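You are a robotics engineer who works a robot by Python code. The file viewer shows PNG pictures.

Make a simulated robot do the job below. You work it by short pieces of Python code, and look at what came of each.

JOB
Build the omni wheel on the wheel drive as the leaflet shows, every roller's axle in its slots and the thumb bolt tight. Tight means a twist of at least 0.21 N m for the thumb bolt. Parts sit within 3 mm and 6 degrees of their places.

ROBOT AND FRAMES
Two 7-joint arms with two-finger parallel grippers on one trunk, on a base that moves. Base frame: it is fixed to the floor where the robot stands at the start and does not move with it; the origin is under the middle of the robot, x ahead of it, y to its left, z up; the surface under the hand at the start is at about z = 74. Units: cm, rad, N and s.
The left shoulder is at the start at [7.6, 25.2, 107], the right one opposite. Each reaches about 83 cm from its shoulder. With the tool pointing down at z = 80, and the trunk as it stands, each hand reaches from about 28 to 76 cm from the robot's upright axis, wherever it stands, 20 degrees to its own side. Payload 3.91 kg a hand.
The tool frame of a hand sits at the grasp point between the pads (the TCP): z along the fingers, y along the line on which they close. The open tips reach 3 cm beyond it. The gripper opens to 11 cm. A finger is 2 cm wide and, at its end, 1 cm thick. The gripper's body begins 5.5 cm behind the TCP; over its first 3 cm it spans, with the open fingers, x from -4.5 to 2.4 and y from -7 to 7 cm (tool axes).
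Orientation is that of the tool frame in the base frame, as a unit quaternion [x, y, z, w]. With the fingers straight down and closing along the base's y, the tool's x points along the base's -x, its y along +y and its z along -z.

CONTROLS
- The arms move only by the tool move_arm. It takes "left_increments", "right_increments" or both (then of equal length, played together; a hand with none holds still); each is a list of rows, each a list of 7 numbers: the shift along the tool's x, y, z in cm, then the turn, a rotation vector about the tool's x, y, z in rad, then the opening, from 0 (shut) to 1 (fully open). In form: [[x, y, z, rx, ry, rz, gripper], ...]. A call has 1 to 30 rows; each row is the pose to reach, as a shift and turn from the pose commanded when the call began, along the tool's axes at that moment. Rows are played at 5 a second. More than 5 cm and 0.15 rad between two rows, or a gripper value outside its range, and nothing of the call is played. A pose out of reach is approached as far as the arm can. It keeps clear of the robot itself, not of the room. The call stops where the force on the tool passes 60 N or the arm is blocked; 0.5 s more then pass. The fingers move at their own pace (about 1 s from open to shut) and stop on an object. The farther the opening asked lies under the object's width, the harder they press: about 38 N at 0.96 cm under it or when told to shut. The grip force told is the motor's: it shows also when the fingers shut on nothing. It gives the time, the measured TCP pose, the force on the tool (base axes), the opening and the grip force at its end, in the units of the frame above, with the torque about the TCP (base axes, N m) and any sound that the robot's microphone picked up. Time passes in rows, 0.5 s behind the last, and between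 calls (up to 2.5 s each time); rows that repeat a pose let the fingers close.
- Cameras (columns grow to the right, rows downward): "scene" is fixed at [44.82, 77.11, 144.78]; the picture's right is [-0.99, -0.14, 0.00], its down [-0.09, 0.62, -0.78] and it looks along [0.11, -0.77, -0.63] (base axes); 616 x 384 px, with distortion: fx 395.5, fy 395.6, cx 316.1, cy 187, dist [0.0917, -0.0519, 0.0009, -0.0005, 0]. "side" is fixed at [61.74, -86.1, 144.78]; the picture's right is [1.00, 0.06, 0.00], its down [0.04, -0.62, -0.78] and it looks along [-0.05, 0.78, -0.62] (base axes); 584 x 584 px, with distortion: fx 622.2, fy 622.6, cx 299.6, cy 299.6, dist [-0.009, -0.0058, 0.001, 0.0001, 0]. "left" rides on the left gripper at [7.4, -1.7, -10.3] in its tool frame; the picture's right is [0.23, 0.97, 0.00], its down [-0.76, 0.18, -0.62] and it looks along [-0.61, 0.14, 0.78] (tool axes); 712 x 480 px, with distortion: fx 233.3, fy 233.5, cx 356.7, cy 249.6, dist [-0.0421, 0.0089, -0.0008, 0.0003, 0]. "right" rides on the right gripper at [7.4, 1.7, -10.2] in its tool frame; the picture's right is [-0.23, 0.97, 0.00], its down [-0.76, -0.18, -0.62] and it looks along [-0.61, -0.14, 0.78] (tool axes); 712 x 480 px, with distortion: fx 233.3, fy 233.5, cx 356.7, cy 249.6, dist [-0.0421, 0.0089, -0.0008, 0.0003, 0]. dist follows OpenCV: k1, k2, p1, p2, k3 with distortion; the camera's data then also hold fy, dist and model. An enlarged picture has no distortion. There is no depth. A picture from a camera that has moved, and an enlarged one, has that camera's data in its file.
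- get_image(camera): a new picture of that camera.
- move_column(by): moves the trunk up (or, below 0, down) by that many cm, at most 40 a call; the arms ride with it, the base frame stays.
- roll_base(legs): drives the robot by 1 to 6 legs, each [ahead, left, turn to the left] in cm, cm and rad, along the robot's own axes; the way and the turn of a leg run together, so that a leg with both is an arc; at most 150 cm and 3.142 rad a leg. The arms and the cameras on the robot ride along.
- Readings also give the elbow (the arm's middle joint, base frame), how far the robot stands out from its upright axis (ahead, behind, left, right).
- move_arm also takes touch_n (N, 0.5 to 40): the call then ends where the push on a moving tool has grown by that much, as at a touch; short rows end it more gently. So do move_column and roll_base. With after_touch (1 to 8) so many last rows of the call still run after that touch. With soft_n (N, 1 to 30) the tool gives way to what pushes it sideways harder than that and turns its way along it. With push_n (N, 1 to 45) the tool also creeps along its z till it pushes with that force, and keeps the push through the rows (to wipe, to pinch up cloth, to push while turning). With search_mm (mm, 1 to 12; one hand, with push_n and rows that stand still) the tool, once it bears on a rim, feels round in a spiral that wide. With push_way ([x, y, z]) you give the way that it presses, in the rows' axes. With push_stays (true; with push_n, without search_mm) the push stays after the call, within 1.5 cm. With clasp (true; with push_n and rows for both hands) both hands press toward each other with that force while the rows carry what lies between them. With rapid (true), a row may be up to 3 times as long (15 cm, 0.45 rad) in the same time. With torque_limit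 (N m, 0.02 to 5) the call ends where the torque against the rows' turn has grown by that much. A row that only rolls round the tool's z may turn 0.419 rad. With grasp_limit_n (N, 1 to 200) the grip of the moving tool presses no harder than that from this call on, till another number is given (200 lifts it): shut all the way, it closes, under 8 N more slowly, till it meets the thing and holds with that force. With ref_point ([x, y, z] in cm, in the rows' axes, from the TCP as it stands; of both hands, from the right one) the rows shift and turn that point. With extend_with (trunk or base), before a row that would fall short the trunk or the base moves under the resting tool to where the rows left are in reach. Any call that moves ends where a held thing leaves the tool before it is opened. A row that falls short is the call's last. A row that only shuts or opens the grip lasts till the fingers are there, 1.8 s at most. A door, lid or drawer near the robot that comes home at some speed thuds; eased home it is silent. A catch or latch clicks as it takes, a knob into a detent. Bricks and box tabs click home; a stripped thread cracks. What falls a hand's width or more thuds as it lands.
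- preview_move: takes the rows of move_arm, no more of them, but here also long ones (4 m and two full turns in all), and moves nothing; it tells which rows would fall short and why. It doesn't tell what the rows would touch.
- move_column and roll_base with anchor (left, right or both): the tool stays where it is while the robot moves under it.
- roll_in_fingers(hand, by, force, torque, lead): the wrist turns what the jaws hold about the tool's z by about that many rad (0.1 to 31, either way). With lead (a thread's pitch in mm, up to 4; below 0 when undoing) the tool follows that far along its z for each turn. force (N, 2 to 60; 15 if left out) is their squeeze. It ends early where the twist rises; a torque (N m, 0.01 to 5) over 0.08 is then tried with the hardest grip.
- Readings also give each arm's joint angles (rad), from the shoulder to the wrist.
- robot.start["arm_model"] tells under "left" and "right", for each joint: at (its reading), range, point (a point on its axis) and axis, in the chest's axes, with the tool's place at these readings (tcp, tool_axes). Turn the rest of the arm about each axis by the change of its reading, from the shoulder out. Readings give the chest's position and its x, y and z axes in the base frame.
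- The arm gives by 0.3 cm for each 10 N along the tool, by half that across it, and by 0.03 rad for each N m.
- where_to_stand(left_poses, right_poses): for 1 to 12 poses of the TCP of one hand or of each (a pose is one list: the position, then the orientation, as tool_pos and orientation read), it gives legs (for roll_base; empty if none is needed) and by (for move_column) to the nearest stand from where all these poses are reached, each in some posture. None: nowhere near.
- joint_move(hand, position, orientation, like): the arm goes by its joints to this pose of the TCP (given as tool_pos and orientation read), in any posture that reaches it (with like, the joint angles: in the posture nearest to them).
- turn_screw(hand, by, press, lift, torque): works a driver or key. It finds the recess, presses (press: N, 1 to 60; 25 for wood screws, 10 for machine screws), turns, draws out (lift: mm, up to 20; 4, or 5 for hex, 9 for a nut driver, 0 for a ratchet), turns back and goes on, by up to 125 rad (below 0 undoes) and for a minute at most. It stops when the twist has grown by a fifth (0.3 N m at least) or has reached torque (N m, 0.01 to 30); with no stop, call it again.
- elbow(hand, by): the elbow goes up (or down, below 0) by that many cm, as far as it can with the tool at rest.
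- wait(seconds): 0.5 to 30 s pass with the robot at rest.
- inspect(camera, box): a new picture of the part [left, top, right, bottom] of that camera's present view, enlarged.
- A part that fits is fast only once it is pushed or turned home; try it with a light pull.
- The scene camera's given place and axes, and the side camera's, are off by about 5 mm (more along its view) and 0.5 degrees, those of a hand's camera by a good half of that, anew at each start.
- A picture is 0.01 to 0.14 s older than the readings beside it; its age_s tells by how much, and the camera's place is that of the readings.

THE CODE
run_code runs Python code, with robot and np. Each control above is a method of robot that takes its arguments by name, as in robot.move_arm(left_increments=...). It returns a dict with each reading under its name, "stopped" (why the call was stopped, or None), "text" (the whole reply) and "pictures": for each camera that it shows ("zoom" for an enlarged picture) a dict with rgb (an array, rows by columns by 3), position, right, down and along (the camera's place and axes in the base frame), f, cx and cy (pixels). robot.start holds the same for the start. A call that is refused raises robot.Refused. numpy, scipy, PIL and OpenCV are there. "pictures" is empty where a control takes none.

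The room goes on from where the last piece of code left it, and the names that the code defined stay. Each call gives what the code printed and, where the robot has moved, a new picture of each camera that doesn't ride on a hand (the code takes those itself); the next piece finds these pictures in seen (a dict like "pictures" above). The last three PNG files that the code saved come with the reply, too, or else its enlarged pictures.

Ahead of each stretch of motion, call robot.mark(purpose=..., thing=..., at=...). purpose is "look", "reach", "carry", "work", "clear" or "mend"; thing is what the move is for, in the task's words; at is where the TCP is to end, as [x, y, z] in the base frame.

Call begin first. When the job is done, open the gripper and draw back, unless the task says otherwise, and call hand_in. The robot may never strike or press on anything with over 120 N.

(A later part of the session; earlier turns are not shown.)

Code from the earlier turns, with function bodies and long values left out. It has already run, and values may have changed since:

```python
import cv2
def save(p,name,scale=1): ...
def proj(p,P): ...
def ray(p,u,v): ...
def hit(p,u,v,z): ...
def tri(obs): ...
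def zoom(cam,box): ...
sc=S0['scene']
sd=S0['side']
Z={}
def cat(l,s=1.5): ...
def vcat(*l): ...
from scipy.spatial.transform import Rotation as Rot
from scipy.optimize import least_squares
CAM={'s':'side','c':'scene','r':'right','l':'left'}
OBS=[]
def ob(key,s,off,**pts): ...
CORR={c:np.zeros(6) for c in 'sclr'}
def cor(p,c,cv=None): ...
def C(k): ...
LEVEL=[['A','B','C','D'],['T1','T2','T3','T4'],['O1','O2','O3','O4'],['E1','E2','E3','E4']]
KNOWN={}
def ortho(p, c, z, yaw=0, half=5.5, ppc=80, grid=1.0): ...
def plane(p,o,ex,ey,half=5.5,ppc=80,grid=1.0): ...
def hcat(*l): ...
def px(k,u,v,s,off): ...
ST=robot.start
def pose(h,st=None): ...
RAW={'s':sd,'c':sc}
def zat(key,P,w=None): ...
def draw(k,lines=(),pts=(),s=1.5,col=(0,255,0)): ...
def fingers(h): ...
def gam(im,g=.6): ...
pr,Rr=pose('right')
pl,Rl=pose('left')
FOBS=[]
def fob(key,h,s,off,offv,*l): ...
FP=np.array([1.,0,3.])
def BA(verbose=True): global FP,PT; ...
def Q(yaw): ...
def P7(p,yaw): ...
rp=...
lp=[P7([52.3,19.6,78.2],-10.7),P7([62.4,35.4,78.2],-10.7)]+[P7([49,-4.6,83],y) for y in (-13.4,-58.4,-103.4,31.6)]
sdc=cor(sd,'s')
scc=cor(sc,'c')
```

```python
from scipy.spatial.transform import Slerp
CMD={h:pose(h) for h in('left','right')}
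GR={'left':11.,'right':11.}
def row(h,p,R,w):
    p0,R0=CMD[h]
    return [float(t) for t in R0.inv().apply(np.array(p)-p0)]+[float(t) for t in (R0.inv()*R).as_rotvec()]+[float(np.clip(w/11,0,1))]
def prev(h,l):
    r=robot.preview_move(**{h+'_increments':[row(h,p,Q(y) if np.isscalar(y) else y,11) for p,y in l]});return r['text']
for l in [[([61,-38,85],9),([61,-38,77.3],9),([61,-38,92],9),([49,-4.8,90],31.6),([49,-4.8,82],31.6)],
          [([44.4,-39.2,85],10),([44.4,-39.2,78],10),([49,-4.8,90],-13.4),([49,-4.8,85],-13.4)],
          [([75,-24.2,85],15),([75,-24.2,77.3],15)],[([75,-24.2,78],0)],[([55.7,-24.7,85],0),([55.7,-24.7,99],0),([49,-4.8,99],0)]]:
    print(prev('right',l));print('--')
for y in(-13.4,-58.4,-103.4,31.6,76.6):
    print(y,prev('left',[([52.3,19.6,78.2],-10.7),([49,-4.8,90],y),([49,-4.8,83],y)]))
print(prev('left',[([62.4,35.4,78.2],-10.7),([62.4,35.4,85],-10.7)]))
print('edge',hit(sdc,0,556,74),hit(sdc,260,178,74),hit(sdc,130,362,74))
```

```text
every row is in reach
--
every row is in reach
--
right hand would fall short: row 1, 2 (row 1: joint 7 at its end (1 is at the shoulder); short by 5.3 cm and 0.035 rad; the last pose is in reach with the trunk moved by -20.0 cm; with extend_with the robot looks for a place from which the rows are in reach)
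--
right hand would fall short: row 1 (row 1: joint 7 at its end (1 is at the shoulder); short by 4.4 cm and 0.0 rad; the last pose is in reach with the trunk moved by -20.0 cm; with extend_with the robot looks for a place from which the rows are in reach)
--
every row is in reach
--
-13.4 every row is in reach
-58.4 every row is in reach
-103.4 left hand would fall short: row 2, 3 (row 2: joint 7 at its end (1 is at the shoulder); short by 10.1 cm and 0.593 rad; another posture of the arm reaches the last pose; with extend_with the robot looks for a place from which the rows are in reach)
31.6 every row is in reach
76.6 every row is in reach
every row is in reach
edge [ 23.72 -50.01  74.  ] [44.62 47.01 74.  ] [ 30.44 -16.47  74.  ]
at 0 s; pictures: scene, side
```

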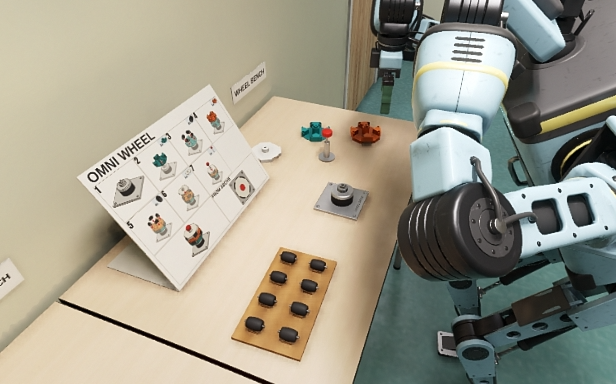

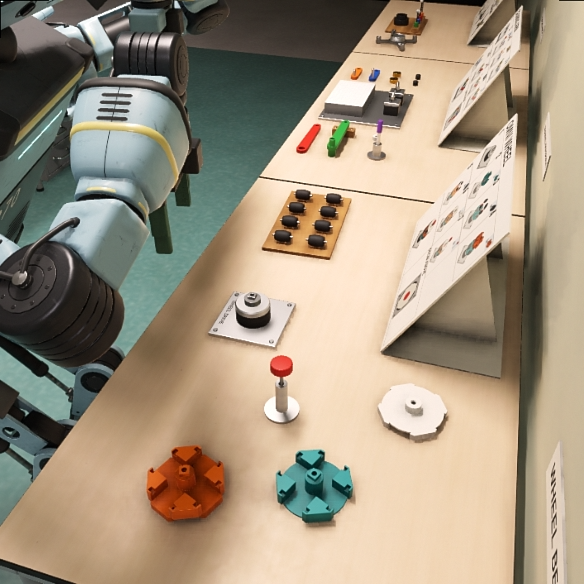

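```python
def yawof(R): 
    e=(R*Rot.from_quat([0,1,0,0]).inv()).as_euler('ZYX',degrees=True);return e
def upd(r,h=None,show=True):
    global ST
    ST={**ST,**{k:v for k,v in r.items() if k!='pictures'}}
    if show:
        for hh in ([h] if h else ['left','right']):
            p,R=pose(hh);print(hh,'t',r.get('time_s'),'pos',p,'ypr',yawof(R),'cmd',CMD[hh][0],'F',ST[hh+'_contact_force'],'T',ST[hh+'_torque'],'w',ST[hh+'_gripper_width'],'g',ST[hh+'_grasp_force'],'stop',r['stopped'])
        for k in r:
            if 'sound' in k or 'heard' in k: print(k,r[k])
def curve(h,wps,rad=4):
    # waypoints (pos, yaw or Rot, width); corners rounded; returns dense samples
    P=[CMD[h][0]]+[np.array(w[0],float) for w in wps]
    Rs=[CMD[h][1]]+[Q(w[1]) if np.isscalar(w[1]) else w[1] for w in wps]
    Ws=[GR[h]]+[w[2] for w in wps]
    L=np.array([max(np.linalg.norm(P[i+1]-P[i]),1e-3) for i in range(len(wps))]);s=np.r_[0,np.cumsum(L)]
    t=np.unique(np.concatenate([np.linspace(s[i],s[i+1],200) for i in range(len(wps))]))
    X=np.stack([np.interp(t,s,[p[k] for p in P]) for k in range(3)],1)
    for i in range(1,len(P)-1):
        r=min(rad,L[i-1]*.5,L[i]*.5);m=(abs(t-s[i])<r);u=((t[m]-s[i]+r)/(2*r))[:,None]
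        a=P[i]+(P[i-1]-P[i])*r/L[i-1];b=P[i]+(P[i+1]-P[i])*r/L[i]
        X[m]=(1-u)**2*a+2*u*(1-u)*P[i]+u*u*b
    return X,Slerp(s,Rot.concatenate(Rs))(t),np.interp(t,s,Ws)
def plan(h,wps,v=3.5,n=None,rad=4,wv=.13):
    X,Rr,Wd=curve(h,wps,rad)
    d=np.maximum(np.linalg.norm(np.diff(X,axis=0),axis=1)/v,(Rr[:-1].inv()*Rr[1:]).magnitude()/wv)+1e-9
    c=np.r_[0,np.cumsum(d)]
    prof=lambda n:np.minimum(1,np.minimum((np.arange(n)+1)/3,(n-np.arange(n))/3.5))
    if n is None:
        n=1
        while prof(n).sum()<c[-1]: n+=1
    f=np.cumsum(prof(n));idx=np.clip(np.searchsorted(c,f/f[-1]*c[-1]-1e-12),0,len(c)-1);idx[-1]=len(c)-1
    return [(X[i],Rr[i],Wd[i]) for i in idx]
def play(plans,**kw):
    n=len(next(iter(plans.values())))
    for a in range(0,n,30):
        r=robot.move_arm(**{h+'_increments':[row(h,*x) for x in pl[a:a+30]] for h,pl in plans.items()},**kw)
        for h,pl in plans.items():
            e=pl[a:a+30][-1];CMD[h]=(np.array(e[0]),e[1]);GR[h]=e[2]
            if r['stopped'] or 'push_n' in kw or 'soft_n' in kw: CMD[h]=pose(h,r)
        upd(r,h if len(plans)==1 else None)
        if r['stopped']: break
    return r
def go(h,wps,v=3.5,n=None,rad=4,hold=0,**kw):
    pl=plan(h,wps,v,n,rad);pl+=[pl[-1]]*hold
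    return play({h:pl},**kw)
def mark(p,t,at): robot.mark(purpose=p,thing=t,at=[round(float(a),2) for a in at])
TE=PT['TE']
tg=[TE[0],TE[1],81]
mark('reach','teal roller carrier',[TE[0],TE[1],77.3])
r=go('right',[([TE[0],TE[1],92],9,11),(tg,9,11)],rad=6)
print(r['text'])
zat('r_te1',TE+[0,0,-1],260);zat('s_te1',TE);zat('c_te1',TE)
save(gam(draw('r_te1',fingers('right'),[PT[n] for n in('TE','E1','E2','E3','E4')],s=2),.8),'a.png')
save(gam(draw('s_te1',fingers('right'),[PT[n] for n in('TE','E1','E2','E3','E4')]),.8),'b.png')
save(gam(draw('c_te1',fingers('right'),[PT[n] for n in('TE','E1','E2','E3','E4')],s=2),.8),'c.png')
```

```text
right t 3.5 pos [ 61.03 -37.99  81.19] ypr [9.18 0.   0.  ] cmd [ 61.01 -38.14  81.  ] F [-0.6, -0.9, -0.4] T [-0.01, 0.03, 0.02] w 11.0 g 0.1 stop None
time_s: 3.5
left_tool_pos: [32.24, 17.18, 109.63]
left_orientation: [-0.001, 1.0, -0.001, 0.001]
left_contact_force: [0.9, -0.2, 0.0]
left_torque: [0.0, 0.03, 0.02]
left_gripper_width: 11.01
left_grasp_force: 0.0
left_joint angles: [2.321, 0.684, -0.974, 2.224, -0.963, 2.011, -1.414]
left_elbow: [34.13, 44.14, 113.87]
right_tool_pos: [61.03, -37.99, 81.19]
right_orientation: [-0.08, 0.997, 0.0, 0.0]
right_contact_force: [-0.6, -0.9, -0.4]
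right_torque: [-0.01, 0.03, 0.02]
right_gripper_width: 11.0
right_grasp_force: 0.1
right_joint angles: [1.976, 0.833, -1.529, 1.257, -1.646, 1.473, -2.873]
right_elbow: [32.07, -47.73, 103.08]
right joints allow a turn about the tool's z of: [5.934, 0.0]
trunk travel left (down, up): [-33.3, 18.2]
robot x, y, heading: [0.33, -0.1, 0.005]
stands out: [65.9, 31.0, 52.0, 54.3]
chest position: [5.89, -0.0, 107.92]
chest axes: [[0.8497, 0.0, -0.5273], [0.0, 1.0, 0.0], [0.5273, 0.0, 0.8497]]
at 4 s; pictures: scene, side, a.png, b.png, c.png
```

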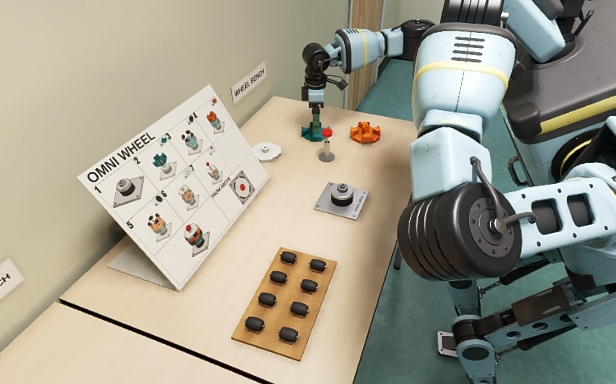

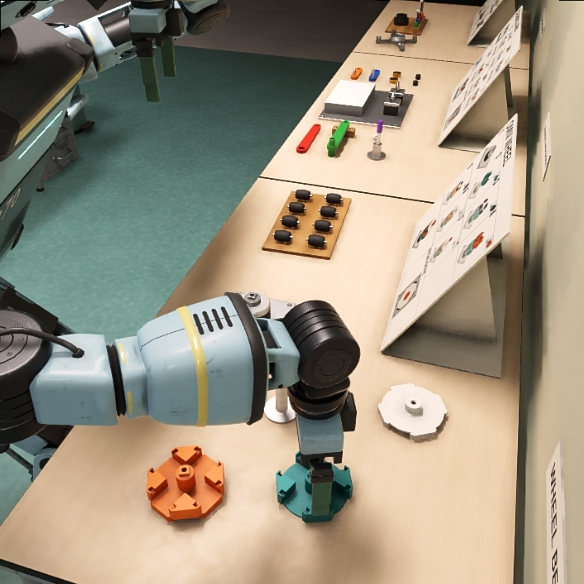

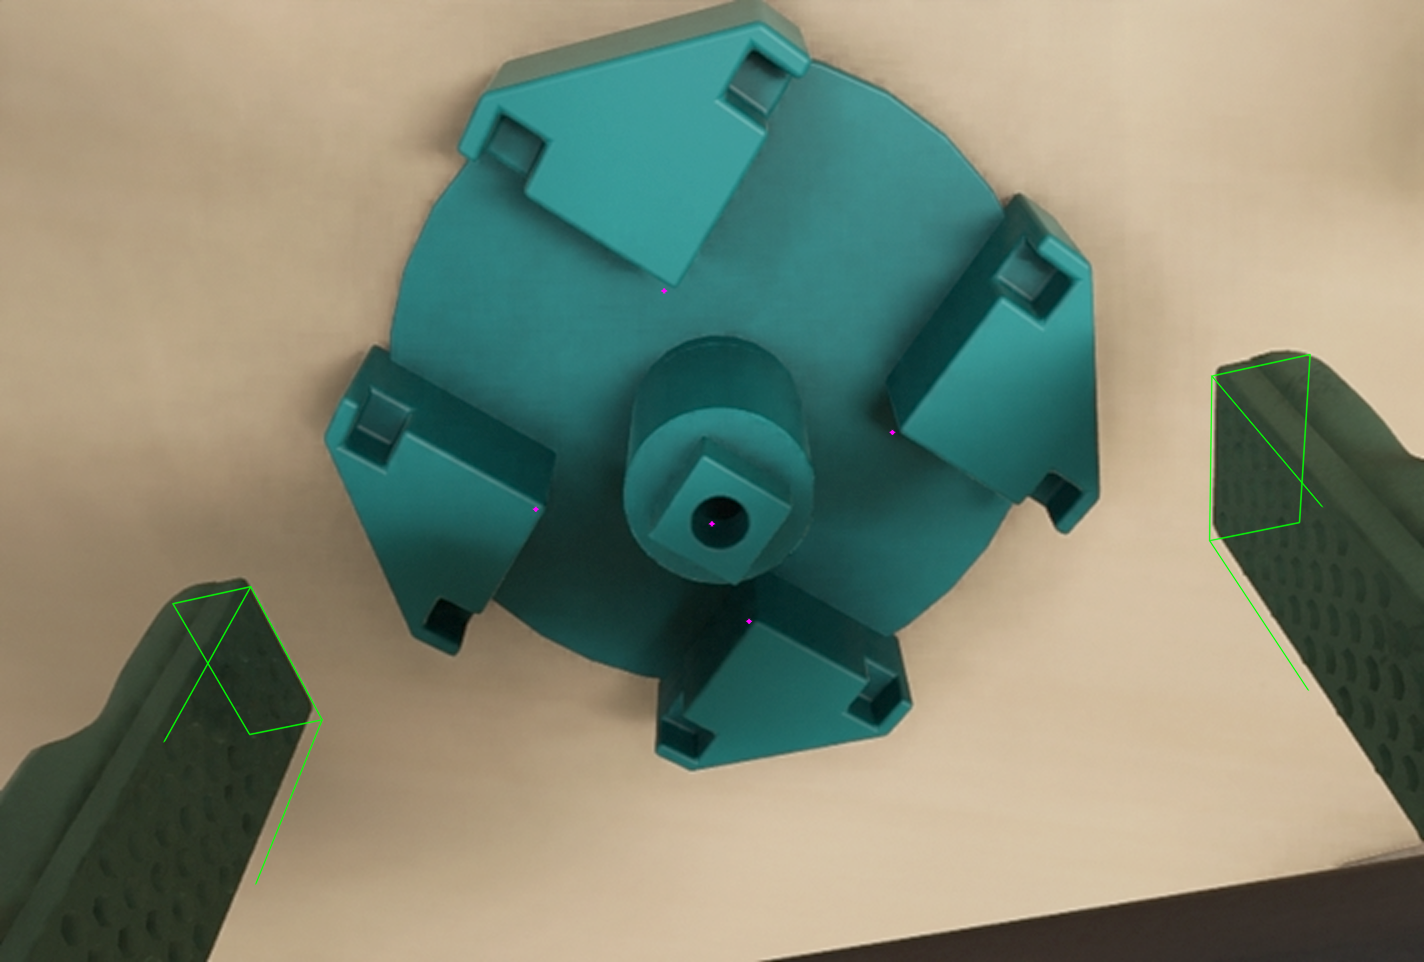

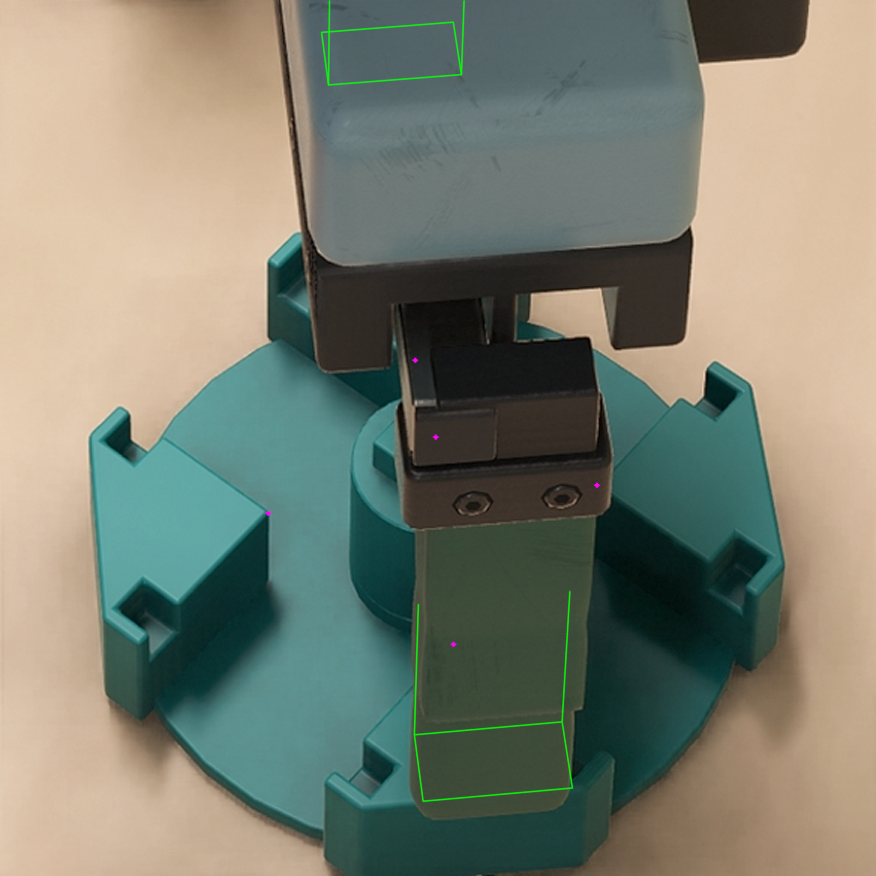

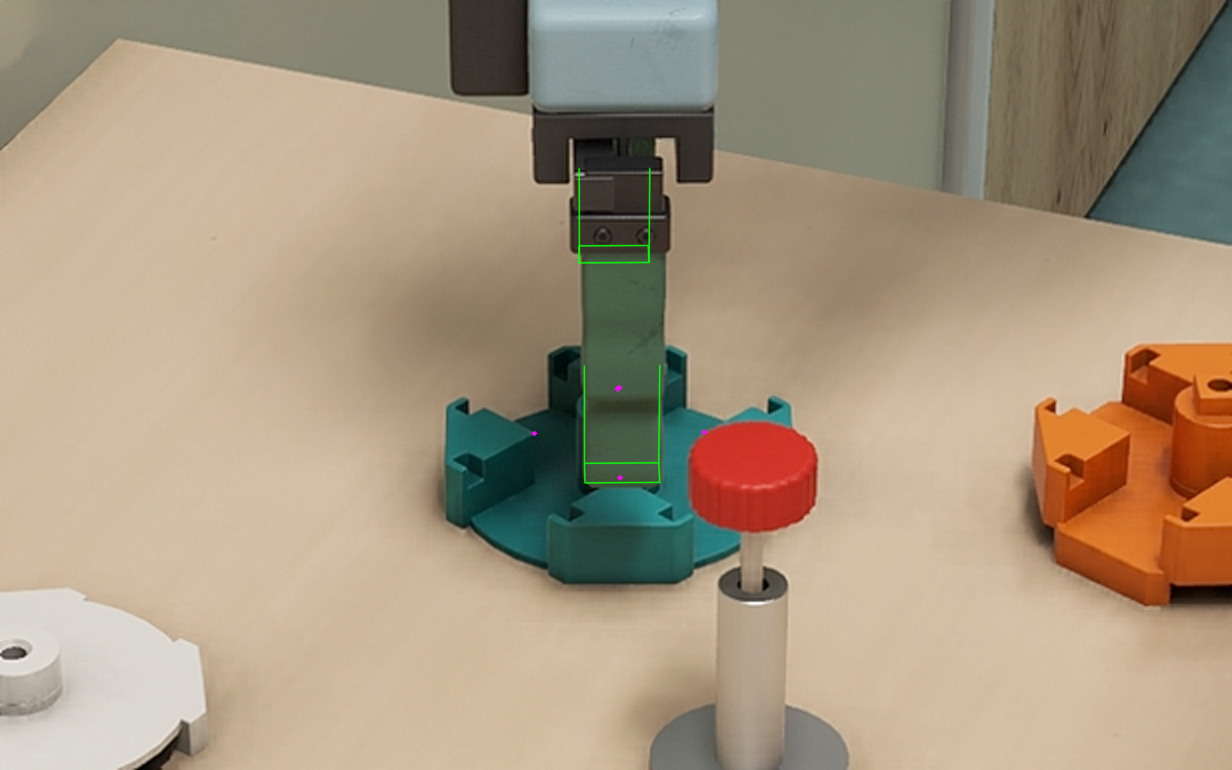

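```python
ob('r_te1',2,0,TE=(720.5,522),E2=(676,287),E1=(901,431),E3=(545,508),E4=(757,621))
BA()
print(np.linalg.norm(PT['A']-PT['B']))
r=robot.get_image(camera='right');print(r.keys());print(r['text'])
```

```text
s [-0.15  0.1  -0.19] [-0.2   0.32 -0.15]
c [ 0.04 -0.54  0.53] [-0.34  0.19 -0.18]
l [-0.05  0.12 -0.01] [-0.17  0.4  -0.43]
r [-0.36 -0.01  0.46] [0.04 0.59 0.08]
FP [0.98 0.09 3.  ]
rms 0.01825158951287558 [('T1', 'l_ro', array([-0.03, -0.1 ])), ('O1', 'c_te', array([-0.06,  0.02]))]
A [43.07 -8.57 74.84]
B [45.36  1.18 74.84]
BO [ 55.73 -24.6   83.61]
C [55.11 -1.1  74.84]
D [ 52.81 -10.86  74.83]
E1 [ 60.6  -35.67  75.82]
E2 [ 58.61 -38.4   75.81]
E3 [ 61.35 -40.4   75.82]
E4 [ 63.32 -37.65  75.82]
H [49.09 -4.83 79.65]
O1 [ 43.97 -36.8   76.68]
O2 [ 42.08 -39.57  76.67]
O3 [ 44.85 -41.49  76.67]
O4 [ 46.8  -38.74  76.66]
OR [ 44.41 -39.15  78.18]
T1 [48.27 16.9  74.6 ]
T2 [61.93 14.38 74.6 ]
T3 [66.29 37.88 74.6 ]
T4 [52.58 40.3  74.59]
TE [ 60.97 -38.03  77.29]
WH [ 74.91 -24.08  76.29]
10.012708219096785
dict_keys(['stopped', 'text', 'taken', 'pictures'])
taken
at 4 s; pictures: none, as the robot has not moved
```

```python
def vz(o,xy):
    p,u,v=o;d=ray(p,u,v);t=((np.array(xy[:2])-p['position'][:2])@d[:2])/(d[:2]@d[:2]);return p['position']+t*d
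t=hit(*px('s_te',1240,698,1.5,876),75.82);print('teal bottom',t,vz(px('s_te',1238,774,1.5,876),t))
t=hit(*px('s_te',1144,404,1.5,876),75.82);print('teal floor',vz(px('s_te',1145,473,1.5,876),t))
t=hit(*px('s_te',1056,496,1.5,876),75.82);print('slot floor',vz(px('s_te',1056,527,1.5,876),t))
t=hit(*px('s_te',1316,385,1.5,876),77.29);print('teal shoulder',vz(px('s_te',1315,407,1.5,876),t))
t=hit(*px('s_dr',1334,269,1.5,876),79.65);print('drive shoulder',vz(px('s_dr',1334,292,1.5,876),t))
t=hit(*px('s_or',270,392,1.5,0),76.67);f=vz(px('s_or',284,460,1.5,0),t);print('orange floor',f)
t=hit(*px('s_or',615,702,1.5,0),f[2]);print('orange bottom',vz(px('s_or',621,750,1.5,0),t))
t=hit(*px('s_or',379,350,1.5,0),78.18);print('orange shoulder',vz(px('s_or',383,378,1.5,0),t))
W1=tri([px('s_wh',424,190,1.5,0),px('c_wh',1158,406,1.5,924)]);print('white top',W1)
t=hit(*px('s_wh',455,665,1.5,0),W1[0][2]);print('white bottom',vz(px('s_wh',447,709,1.5,0),t))
def circ(c,r,z): a=np.linspace(0,2*np.pi,49);return np.stack([c[0]+r*np.cos(a),c[1]+r*np.sin(a),z+0*a],1)
def carrier(c,yaw,peg=0,R=None):
    # c: centre at block-top height; yaw: direction of a bay
    L=[];b=np.array([[1.7,1.7],[3.69,1.7],[3.69,2.32],[4.31,2.32],[4.31,1.7],[4.52,1.7],[4.52,2.35],[2.35,4.52],[1.7,4.52],[1.7,4.31],[2.32,4.31],[2.32,3.69],[1.7,3.69],[1.7,1.7]])
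    b=np.c_[b,np.zeros(len(b))]
    for k in range(4): L.append(Rot.from_euler('z',yaw+90*k,degrees=True).apply(b))
    L.append(Rot.from_euler('z',yaw+peg,degrees=True).apply([[.63,.63,1.5],[-.63,.63,1.5],[-.63,-.63,1.5],[.63,-.63,1.5],[.63,.63,1.5]]))
    L.append(circ([0,0],.36,1.5));L.append(circ([0,0],1.2,.9))
    return [np.array(c)+(l if R is None else R.apply(l)) for l in L]
TE=PT['TE']
save(draw('r_te1',carrier([TE[0],TE[1],75.81],54.1),s=2),'a.png')
```

```text
teal bottom [ 60.23 -43.04  75.82] [ 60.22 -43.04  73.94]
teal floor [ 58.63 -38.42  74.13]
slot floor [ 57.46 -40.02  75.07]
teal shoulder [ 61.07 -38.98  76.77]
drive shoulder [49.59 -5.6  79.1 ]
orange floor [ 42.07 -39.57  75.03]
orange bottom [ 47.51 -43.15  73.85]
orange shoulder [ 43.87 -39.83  77.53]
white top (array([ 75.12, -19.01,  74.95]), [0.0016724381206932295, 0.0016724381206731506])
white bottom [ 74.79 -29.19  73.88]
at 4 s; pictures: a.png
```

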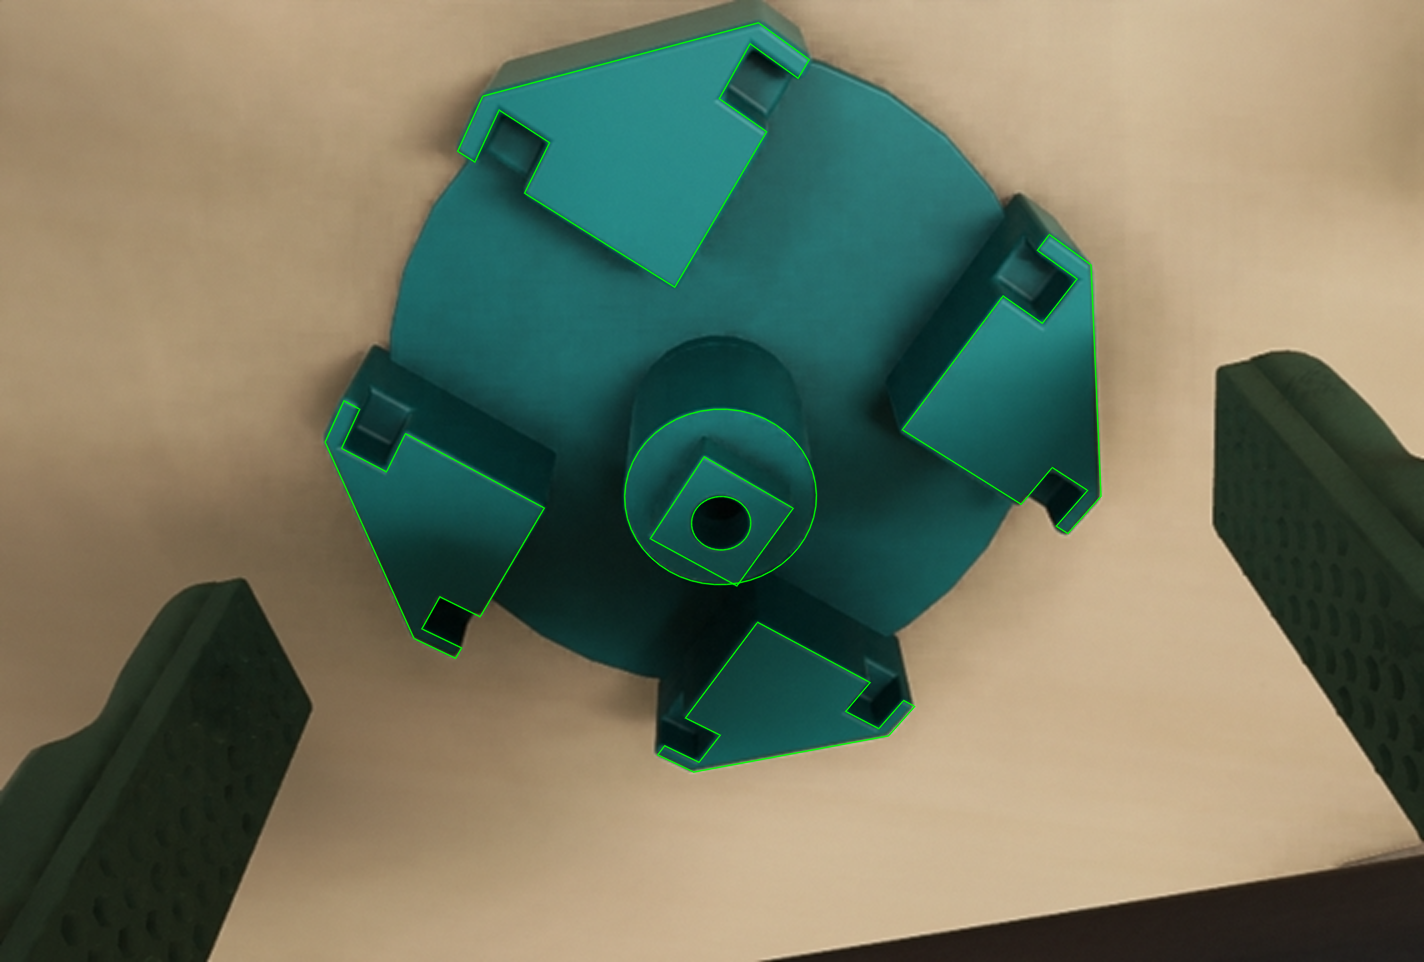

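```python
def sync(h): CMD[h]=pose(h)
def grip(h,w,**kw): return play({h:[(CMD[h][0],CMD[h][1],w)]},**kw)
sync('right')
pl=plan('right',[([TE[0],TE[1],77.3],9.1,11)],v=1.5)
pl+=[(pl[-1][0],pl[-1][1],8.5)]
r=play({'right':pl},grasp_limit_n=30)
print(r['text'])
zat('r_te2',TE+[0,0,-1.5],330)
save(draw('r_te2',carrier([TE[0],TE[1],75.81],54.1),s=2),'a.png')
```

```text
right t 5.6 pos [ 61.03 -37.95  77.22] ypr [9.18 0.   0.  ] cmd [ 60.97 -38.03  77.3 ] F [-0.5, -1.7, -0.7] T [-0.01, -0.01, -0.03] w 9.72 g 30.1 stop None
time_s: 5.6
left_tool_pos: [32.24, 17.18, 109.62]
left_orientation: [-0.001, 1.0, -0.001, 0.001]
left_contact_force: [0.1, -0.3, 0.0]
left_torque: [-0.02, 0.0, -0.02]
left_gripper_width: 11.01
left_grasp_force: 0.1
left_joint angles: [2.321, 0.684, -0.974, 2.224, -0.963, 2.011, -1.414]
left_elbow: [34.13, 44.14, 113.87]
right_tool_pos: [61.03, -37.95, 77.22]
right_orientation: [-0.08, 0.997, 0.0, 0.0]
right_contact_force: [-0.5, -1.7, -0.7]
right_torque: [-0.01, -0.01, -0.03]
right_gripper_width: 9.72
right_grasp_force: 30.1
right_joint angles: [1.909, 0.815, -1.539, 1.218, -1.669, 1.403, -2.887]
right_elbow: [31.92, -47.16, 101.64]
right joints allow a turn about the tool's z of: [5.934, 0.0]
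trunk travel left (down, up): [-33.3, 18.2]
robot x, y, heading: [0.33, -0.1, 0.005]
stands out: [65.8, 31.0, 52.0, 53.8]
chest position: [5.9, -0.0, 107.92]
chest axes: [[0.8497, 0.0, -0.5273], [0.0, 1.0, 0.0], [0.5273, 0.0, 0.8497]]
at 6 s; pictures: scene, side, a.png
```

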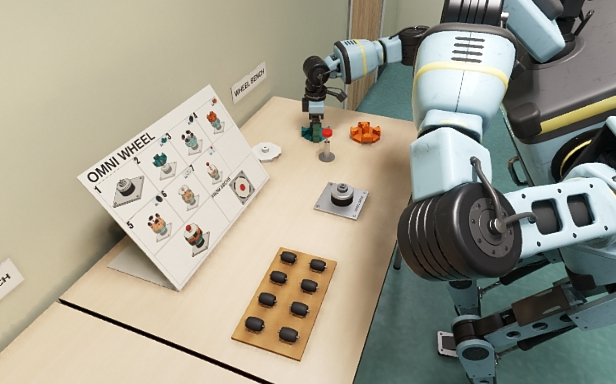

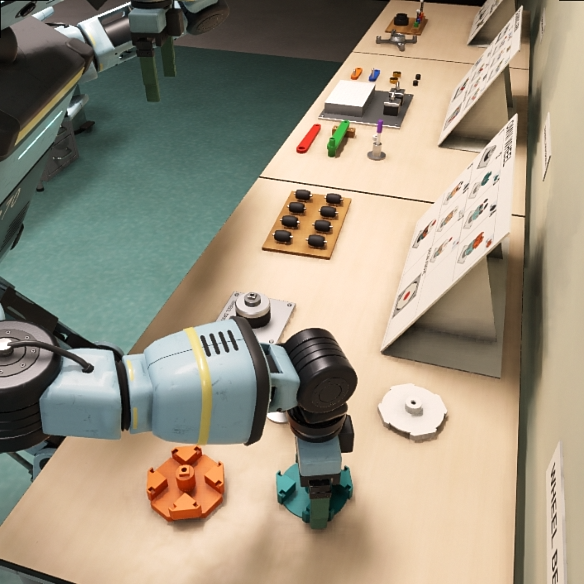

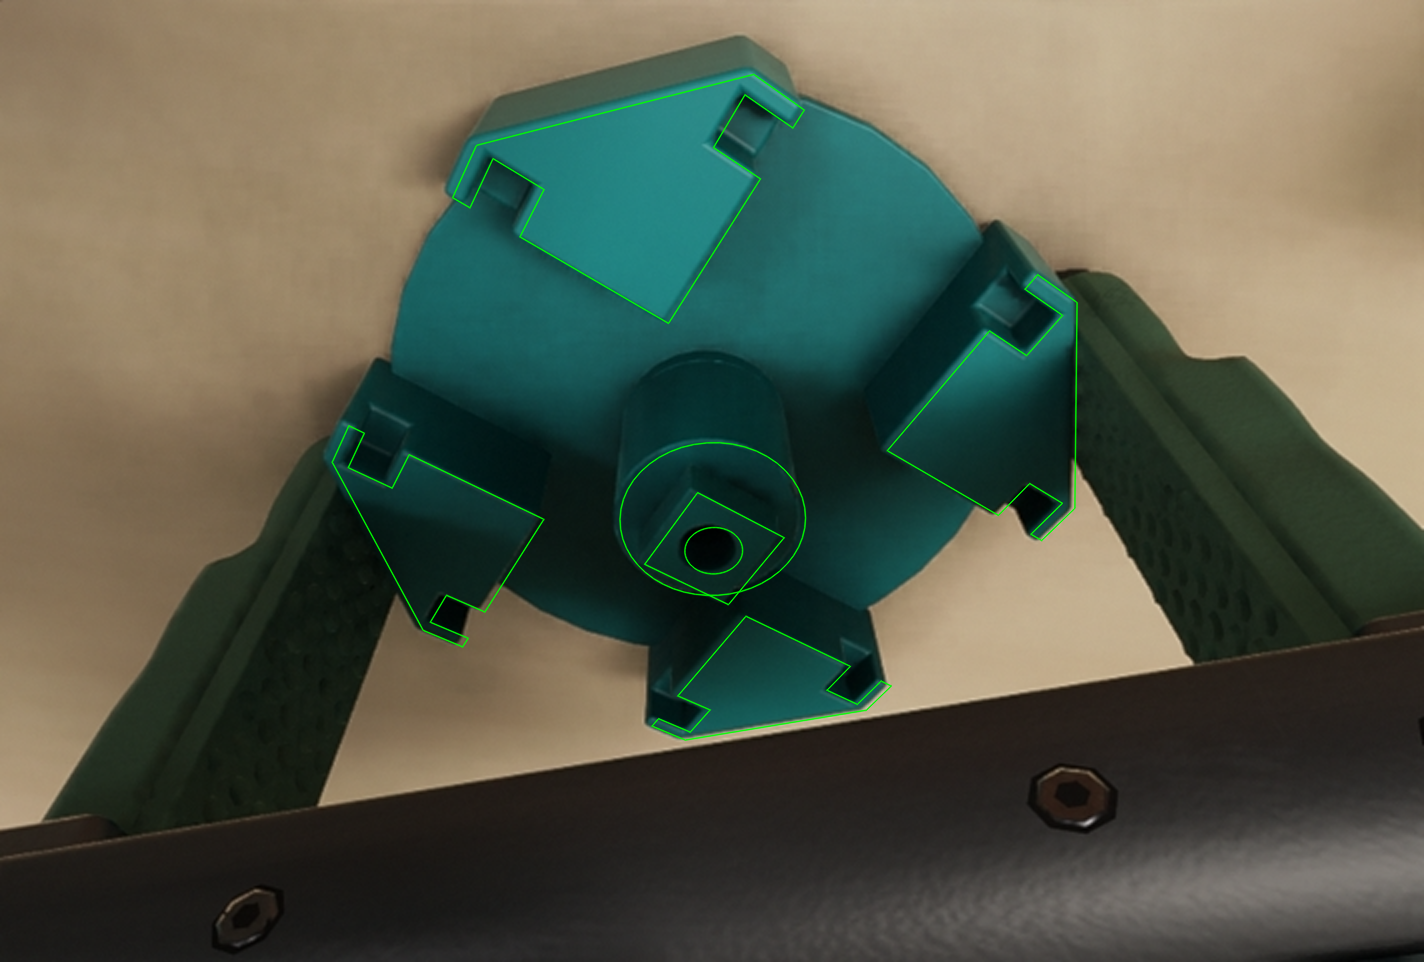

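```python
Hc=PT['H'];d=(PT['D']-PT['A'])+(PT['C']-PT['B']);YD=np.degrees(np.arctan2(d[1],d[0]));print(YD)
mark('carry','teal roller carrier',[Hc[0],Hc[1],82.4])
r=go('right',[([TE[0],TE[1],90],9.1,8.5),([Hc[0],Hc[1],90],YD+45,8.5),([Hc[0],Hc[1],84.2],YD+45,8.5)],rad=5)
c0=np.array([Hc[0],Hc[1],84.2-1.45])
zat('r_te3',c0,400);zat('s_te3',c0+[0,0,-2]);zat('c_te3',c0+[0,0,-3])
pts=[PT[n] for n in 'ABCDH']
save(draw('r_te3',carrier(c0,YD),pts,s=2),'a.png');save(draw('s_te3',carrier(c0,YD),pts,s=2),'b.png');save(draw('c_te3',carrier(c0,YD),pts,s=2),'c.png')
```

```text
-13.190432473991336
right t 6.9 pos [ 60.49 -36.43  88.56] ypr [ 9.87 -0.34 -0.03] cmd [ 60.49 -36.43  88.56] F [0.2, -0.2, 0.4] T [-0.02, -0.04, -0.04] w 8.55 g 0.1 stop stopped in row 5 (right hand): the held thing left the tool; the commanded pose is now the measured one
at 7 s; pictures: scene, side, a.png, b.png, c.png
```

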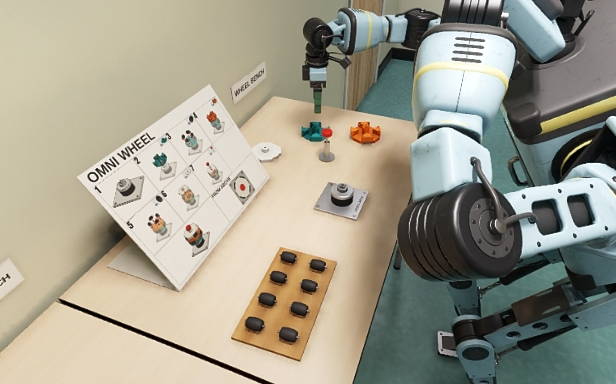

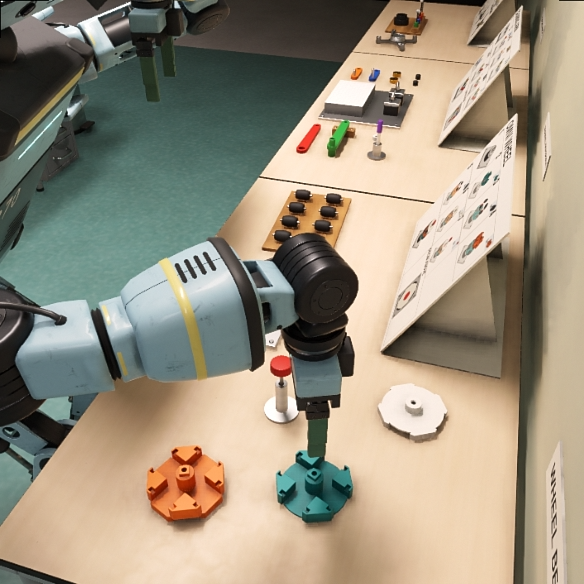

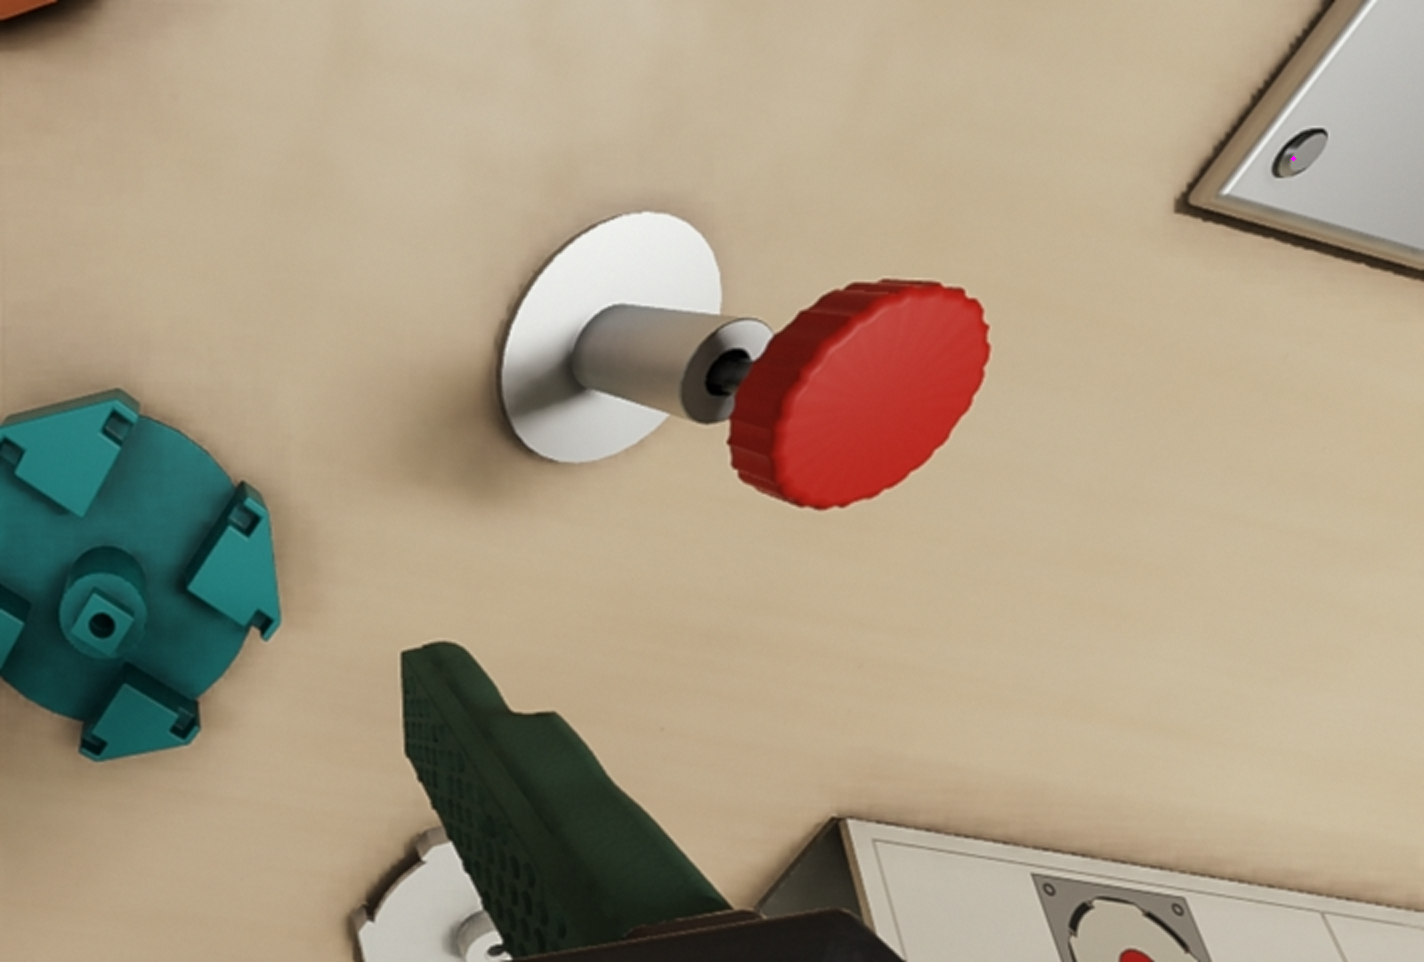

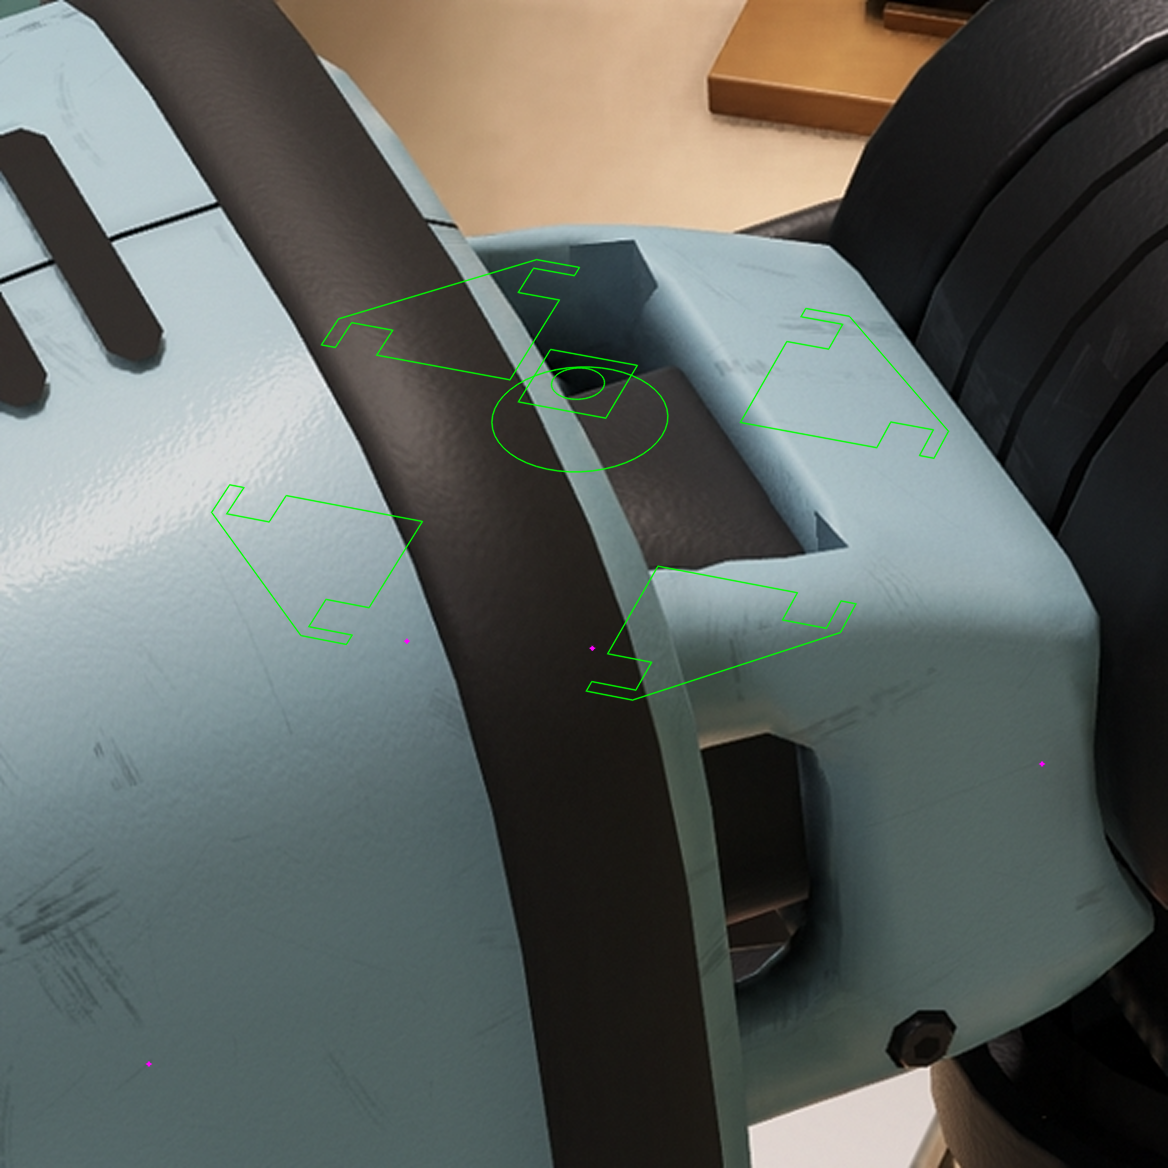

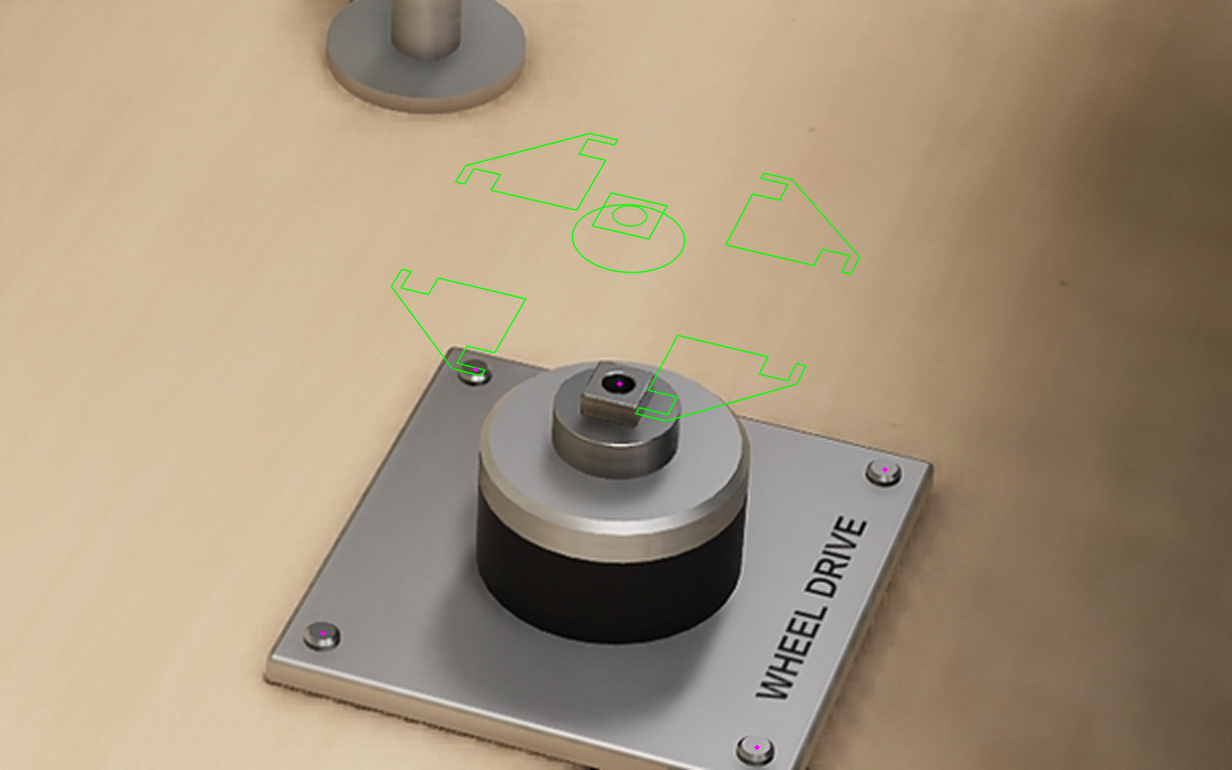

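```python
print(r['text'])
c0=np.array([TE[0],TE[1],75.81])
zat('r_te4',c0,200);zat('s_te4',c0);zat('c_te4',c0)
save(draw('r_te4',carrier(c0,54.1),s=2),'a.png');save(draw('s_te4',carrier(c0,54.1)+fingers('right'),s=2),'b.png');save(draw('c_te4',carrier(c0,54.1)+fingers('right'),s=2),'c.png')
```

```text
time_s: 6.9
left_tool_pos: [32.22, 17.22, 109.62]
left_orientation: [-0.001, 1.0, -0.001, 0.001]
left_contact_force: [0.2, 0.2, 0.9]
left_torque: [-0.02, 0.03, -0.02]
left_gripper_width: 11.01
left_grasp_force: 0.0
left_joint angles: [2.321, 0.684, -0.974, 2.224, -0.963, 2.011, -1.414]
left_elbow: [34.13, 44.14, 113.87]
right_tool_pos: [60.49, -36.43, 88.56]
right_orientation: [-0.086, 0.996, 0.0, 0.003]
right_contact_force: [0.2, -0.2, 0.4]
right_torque: [-0.02, -0.04, -0.04]
right_gripper_width: 8.55
right_grasp_force: 0.1
right_joint angles: [2.079, 0.85, -1.473, 1.34, -1.62, 1.62, -2.826]
right_elbow: [31.51, -48.19, 106.09]
right joints allow a turn about the tool's z of: [5.76, -0.175]
trunk travel left (down, up): [-33.2, 18.2]
robot x, y, heading: [0.33, -0.1, 0.005]
stands out: [65.3, 31.0, 52.0, 54.9]
chest position: [5.88, 0.04, 107.92]
chest axes: [[0.8497, -0.0002, -0.5272], [0.0, 1.0, -0.0003], [0.5272, 0.0003, 0.8497]]
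stopped in row 5 (right hand): the held thing left the tool; the commanded pose is now the measured one
at 7 s; pictures: a.png, b.png, c.png
```

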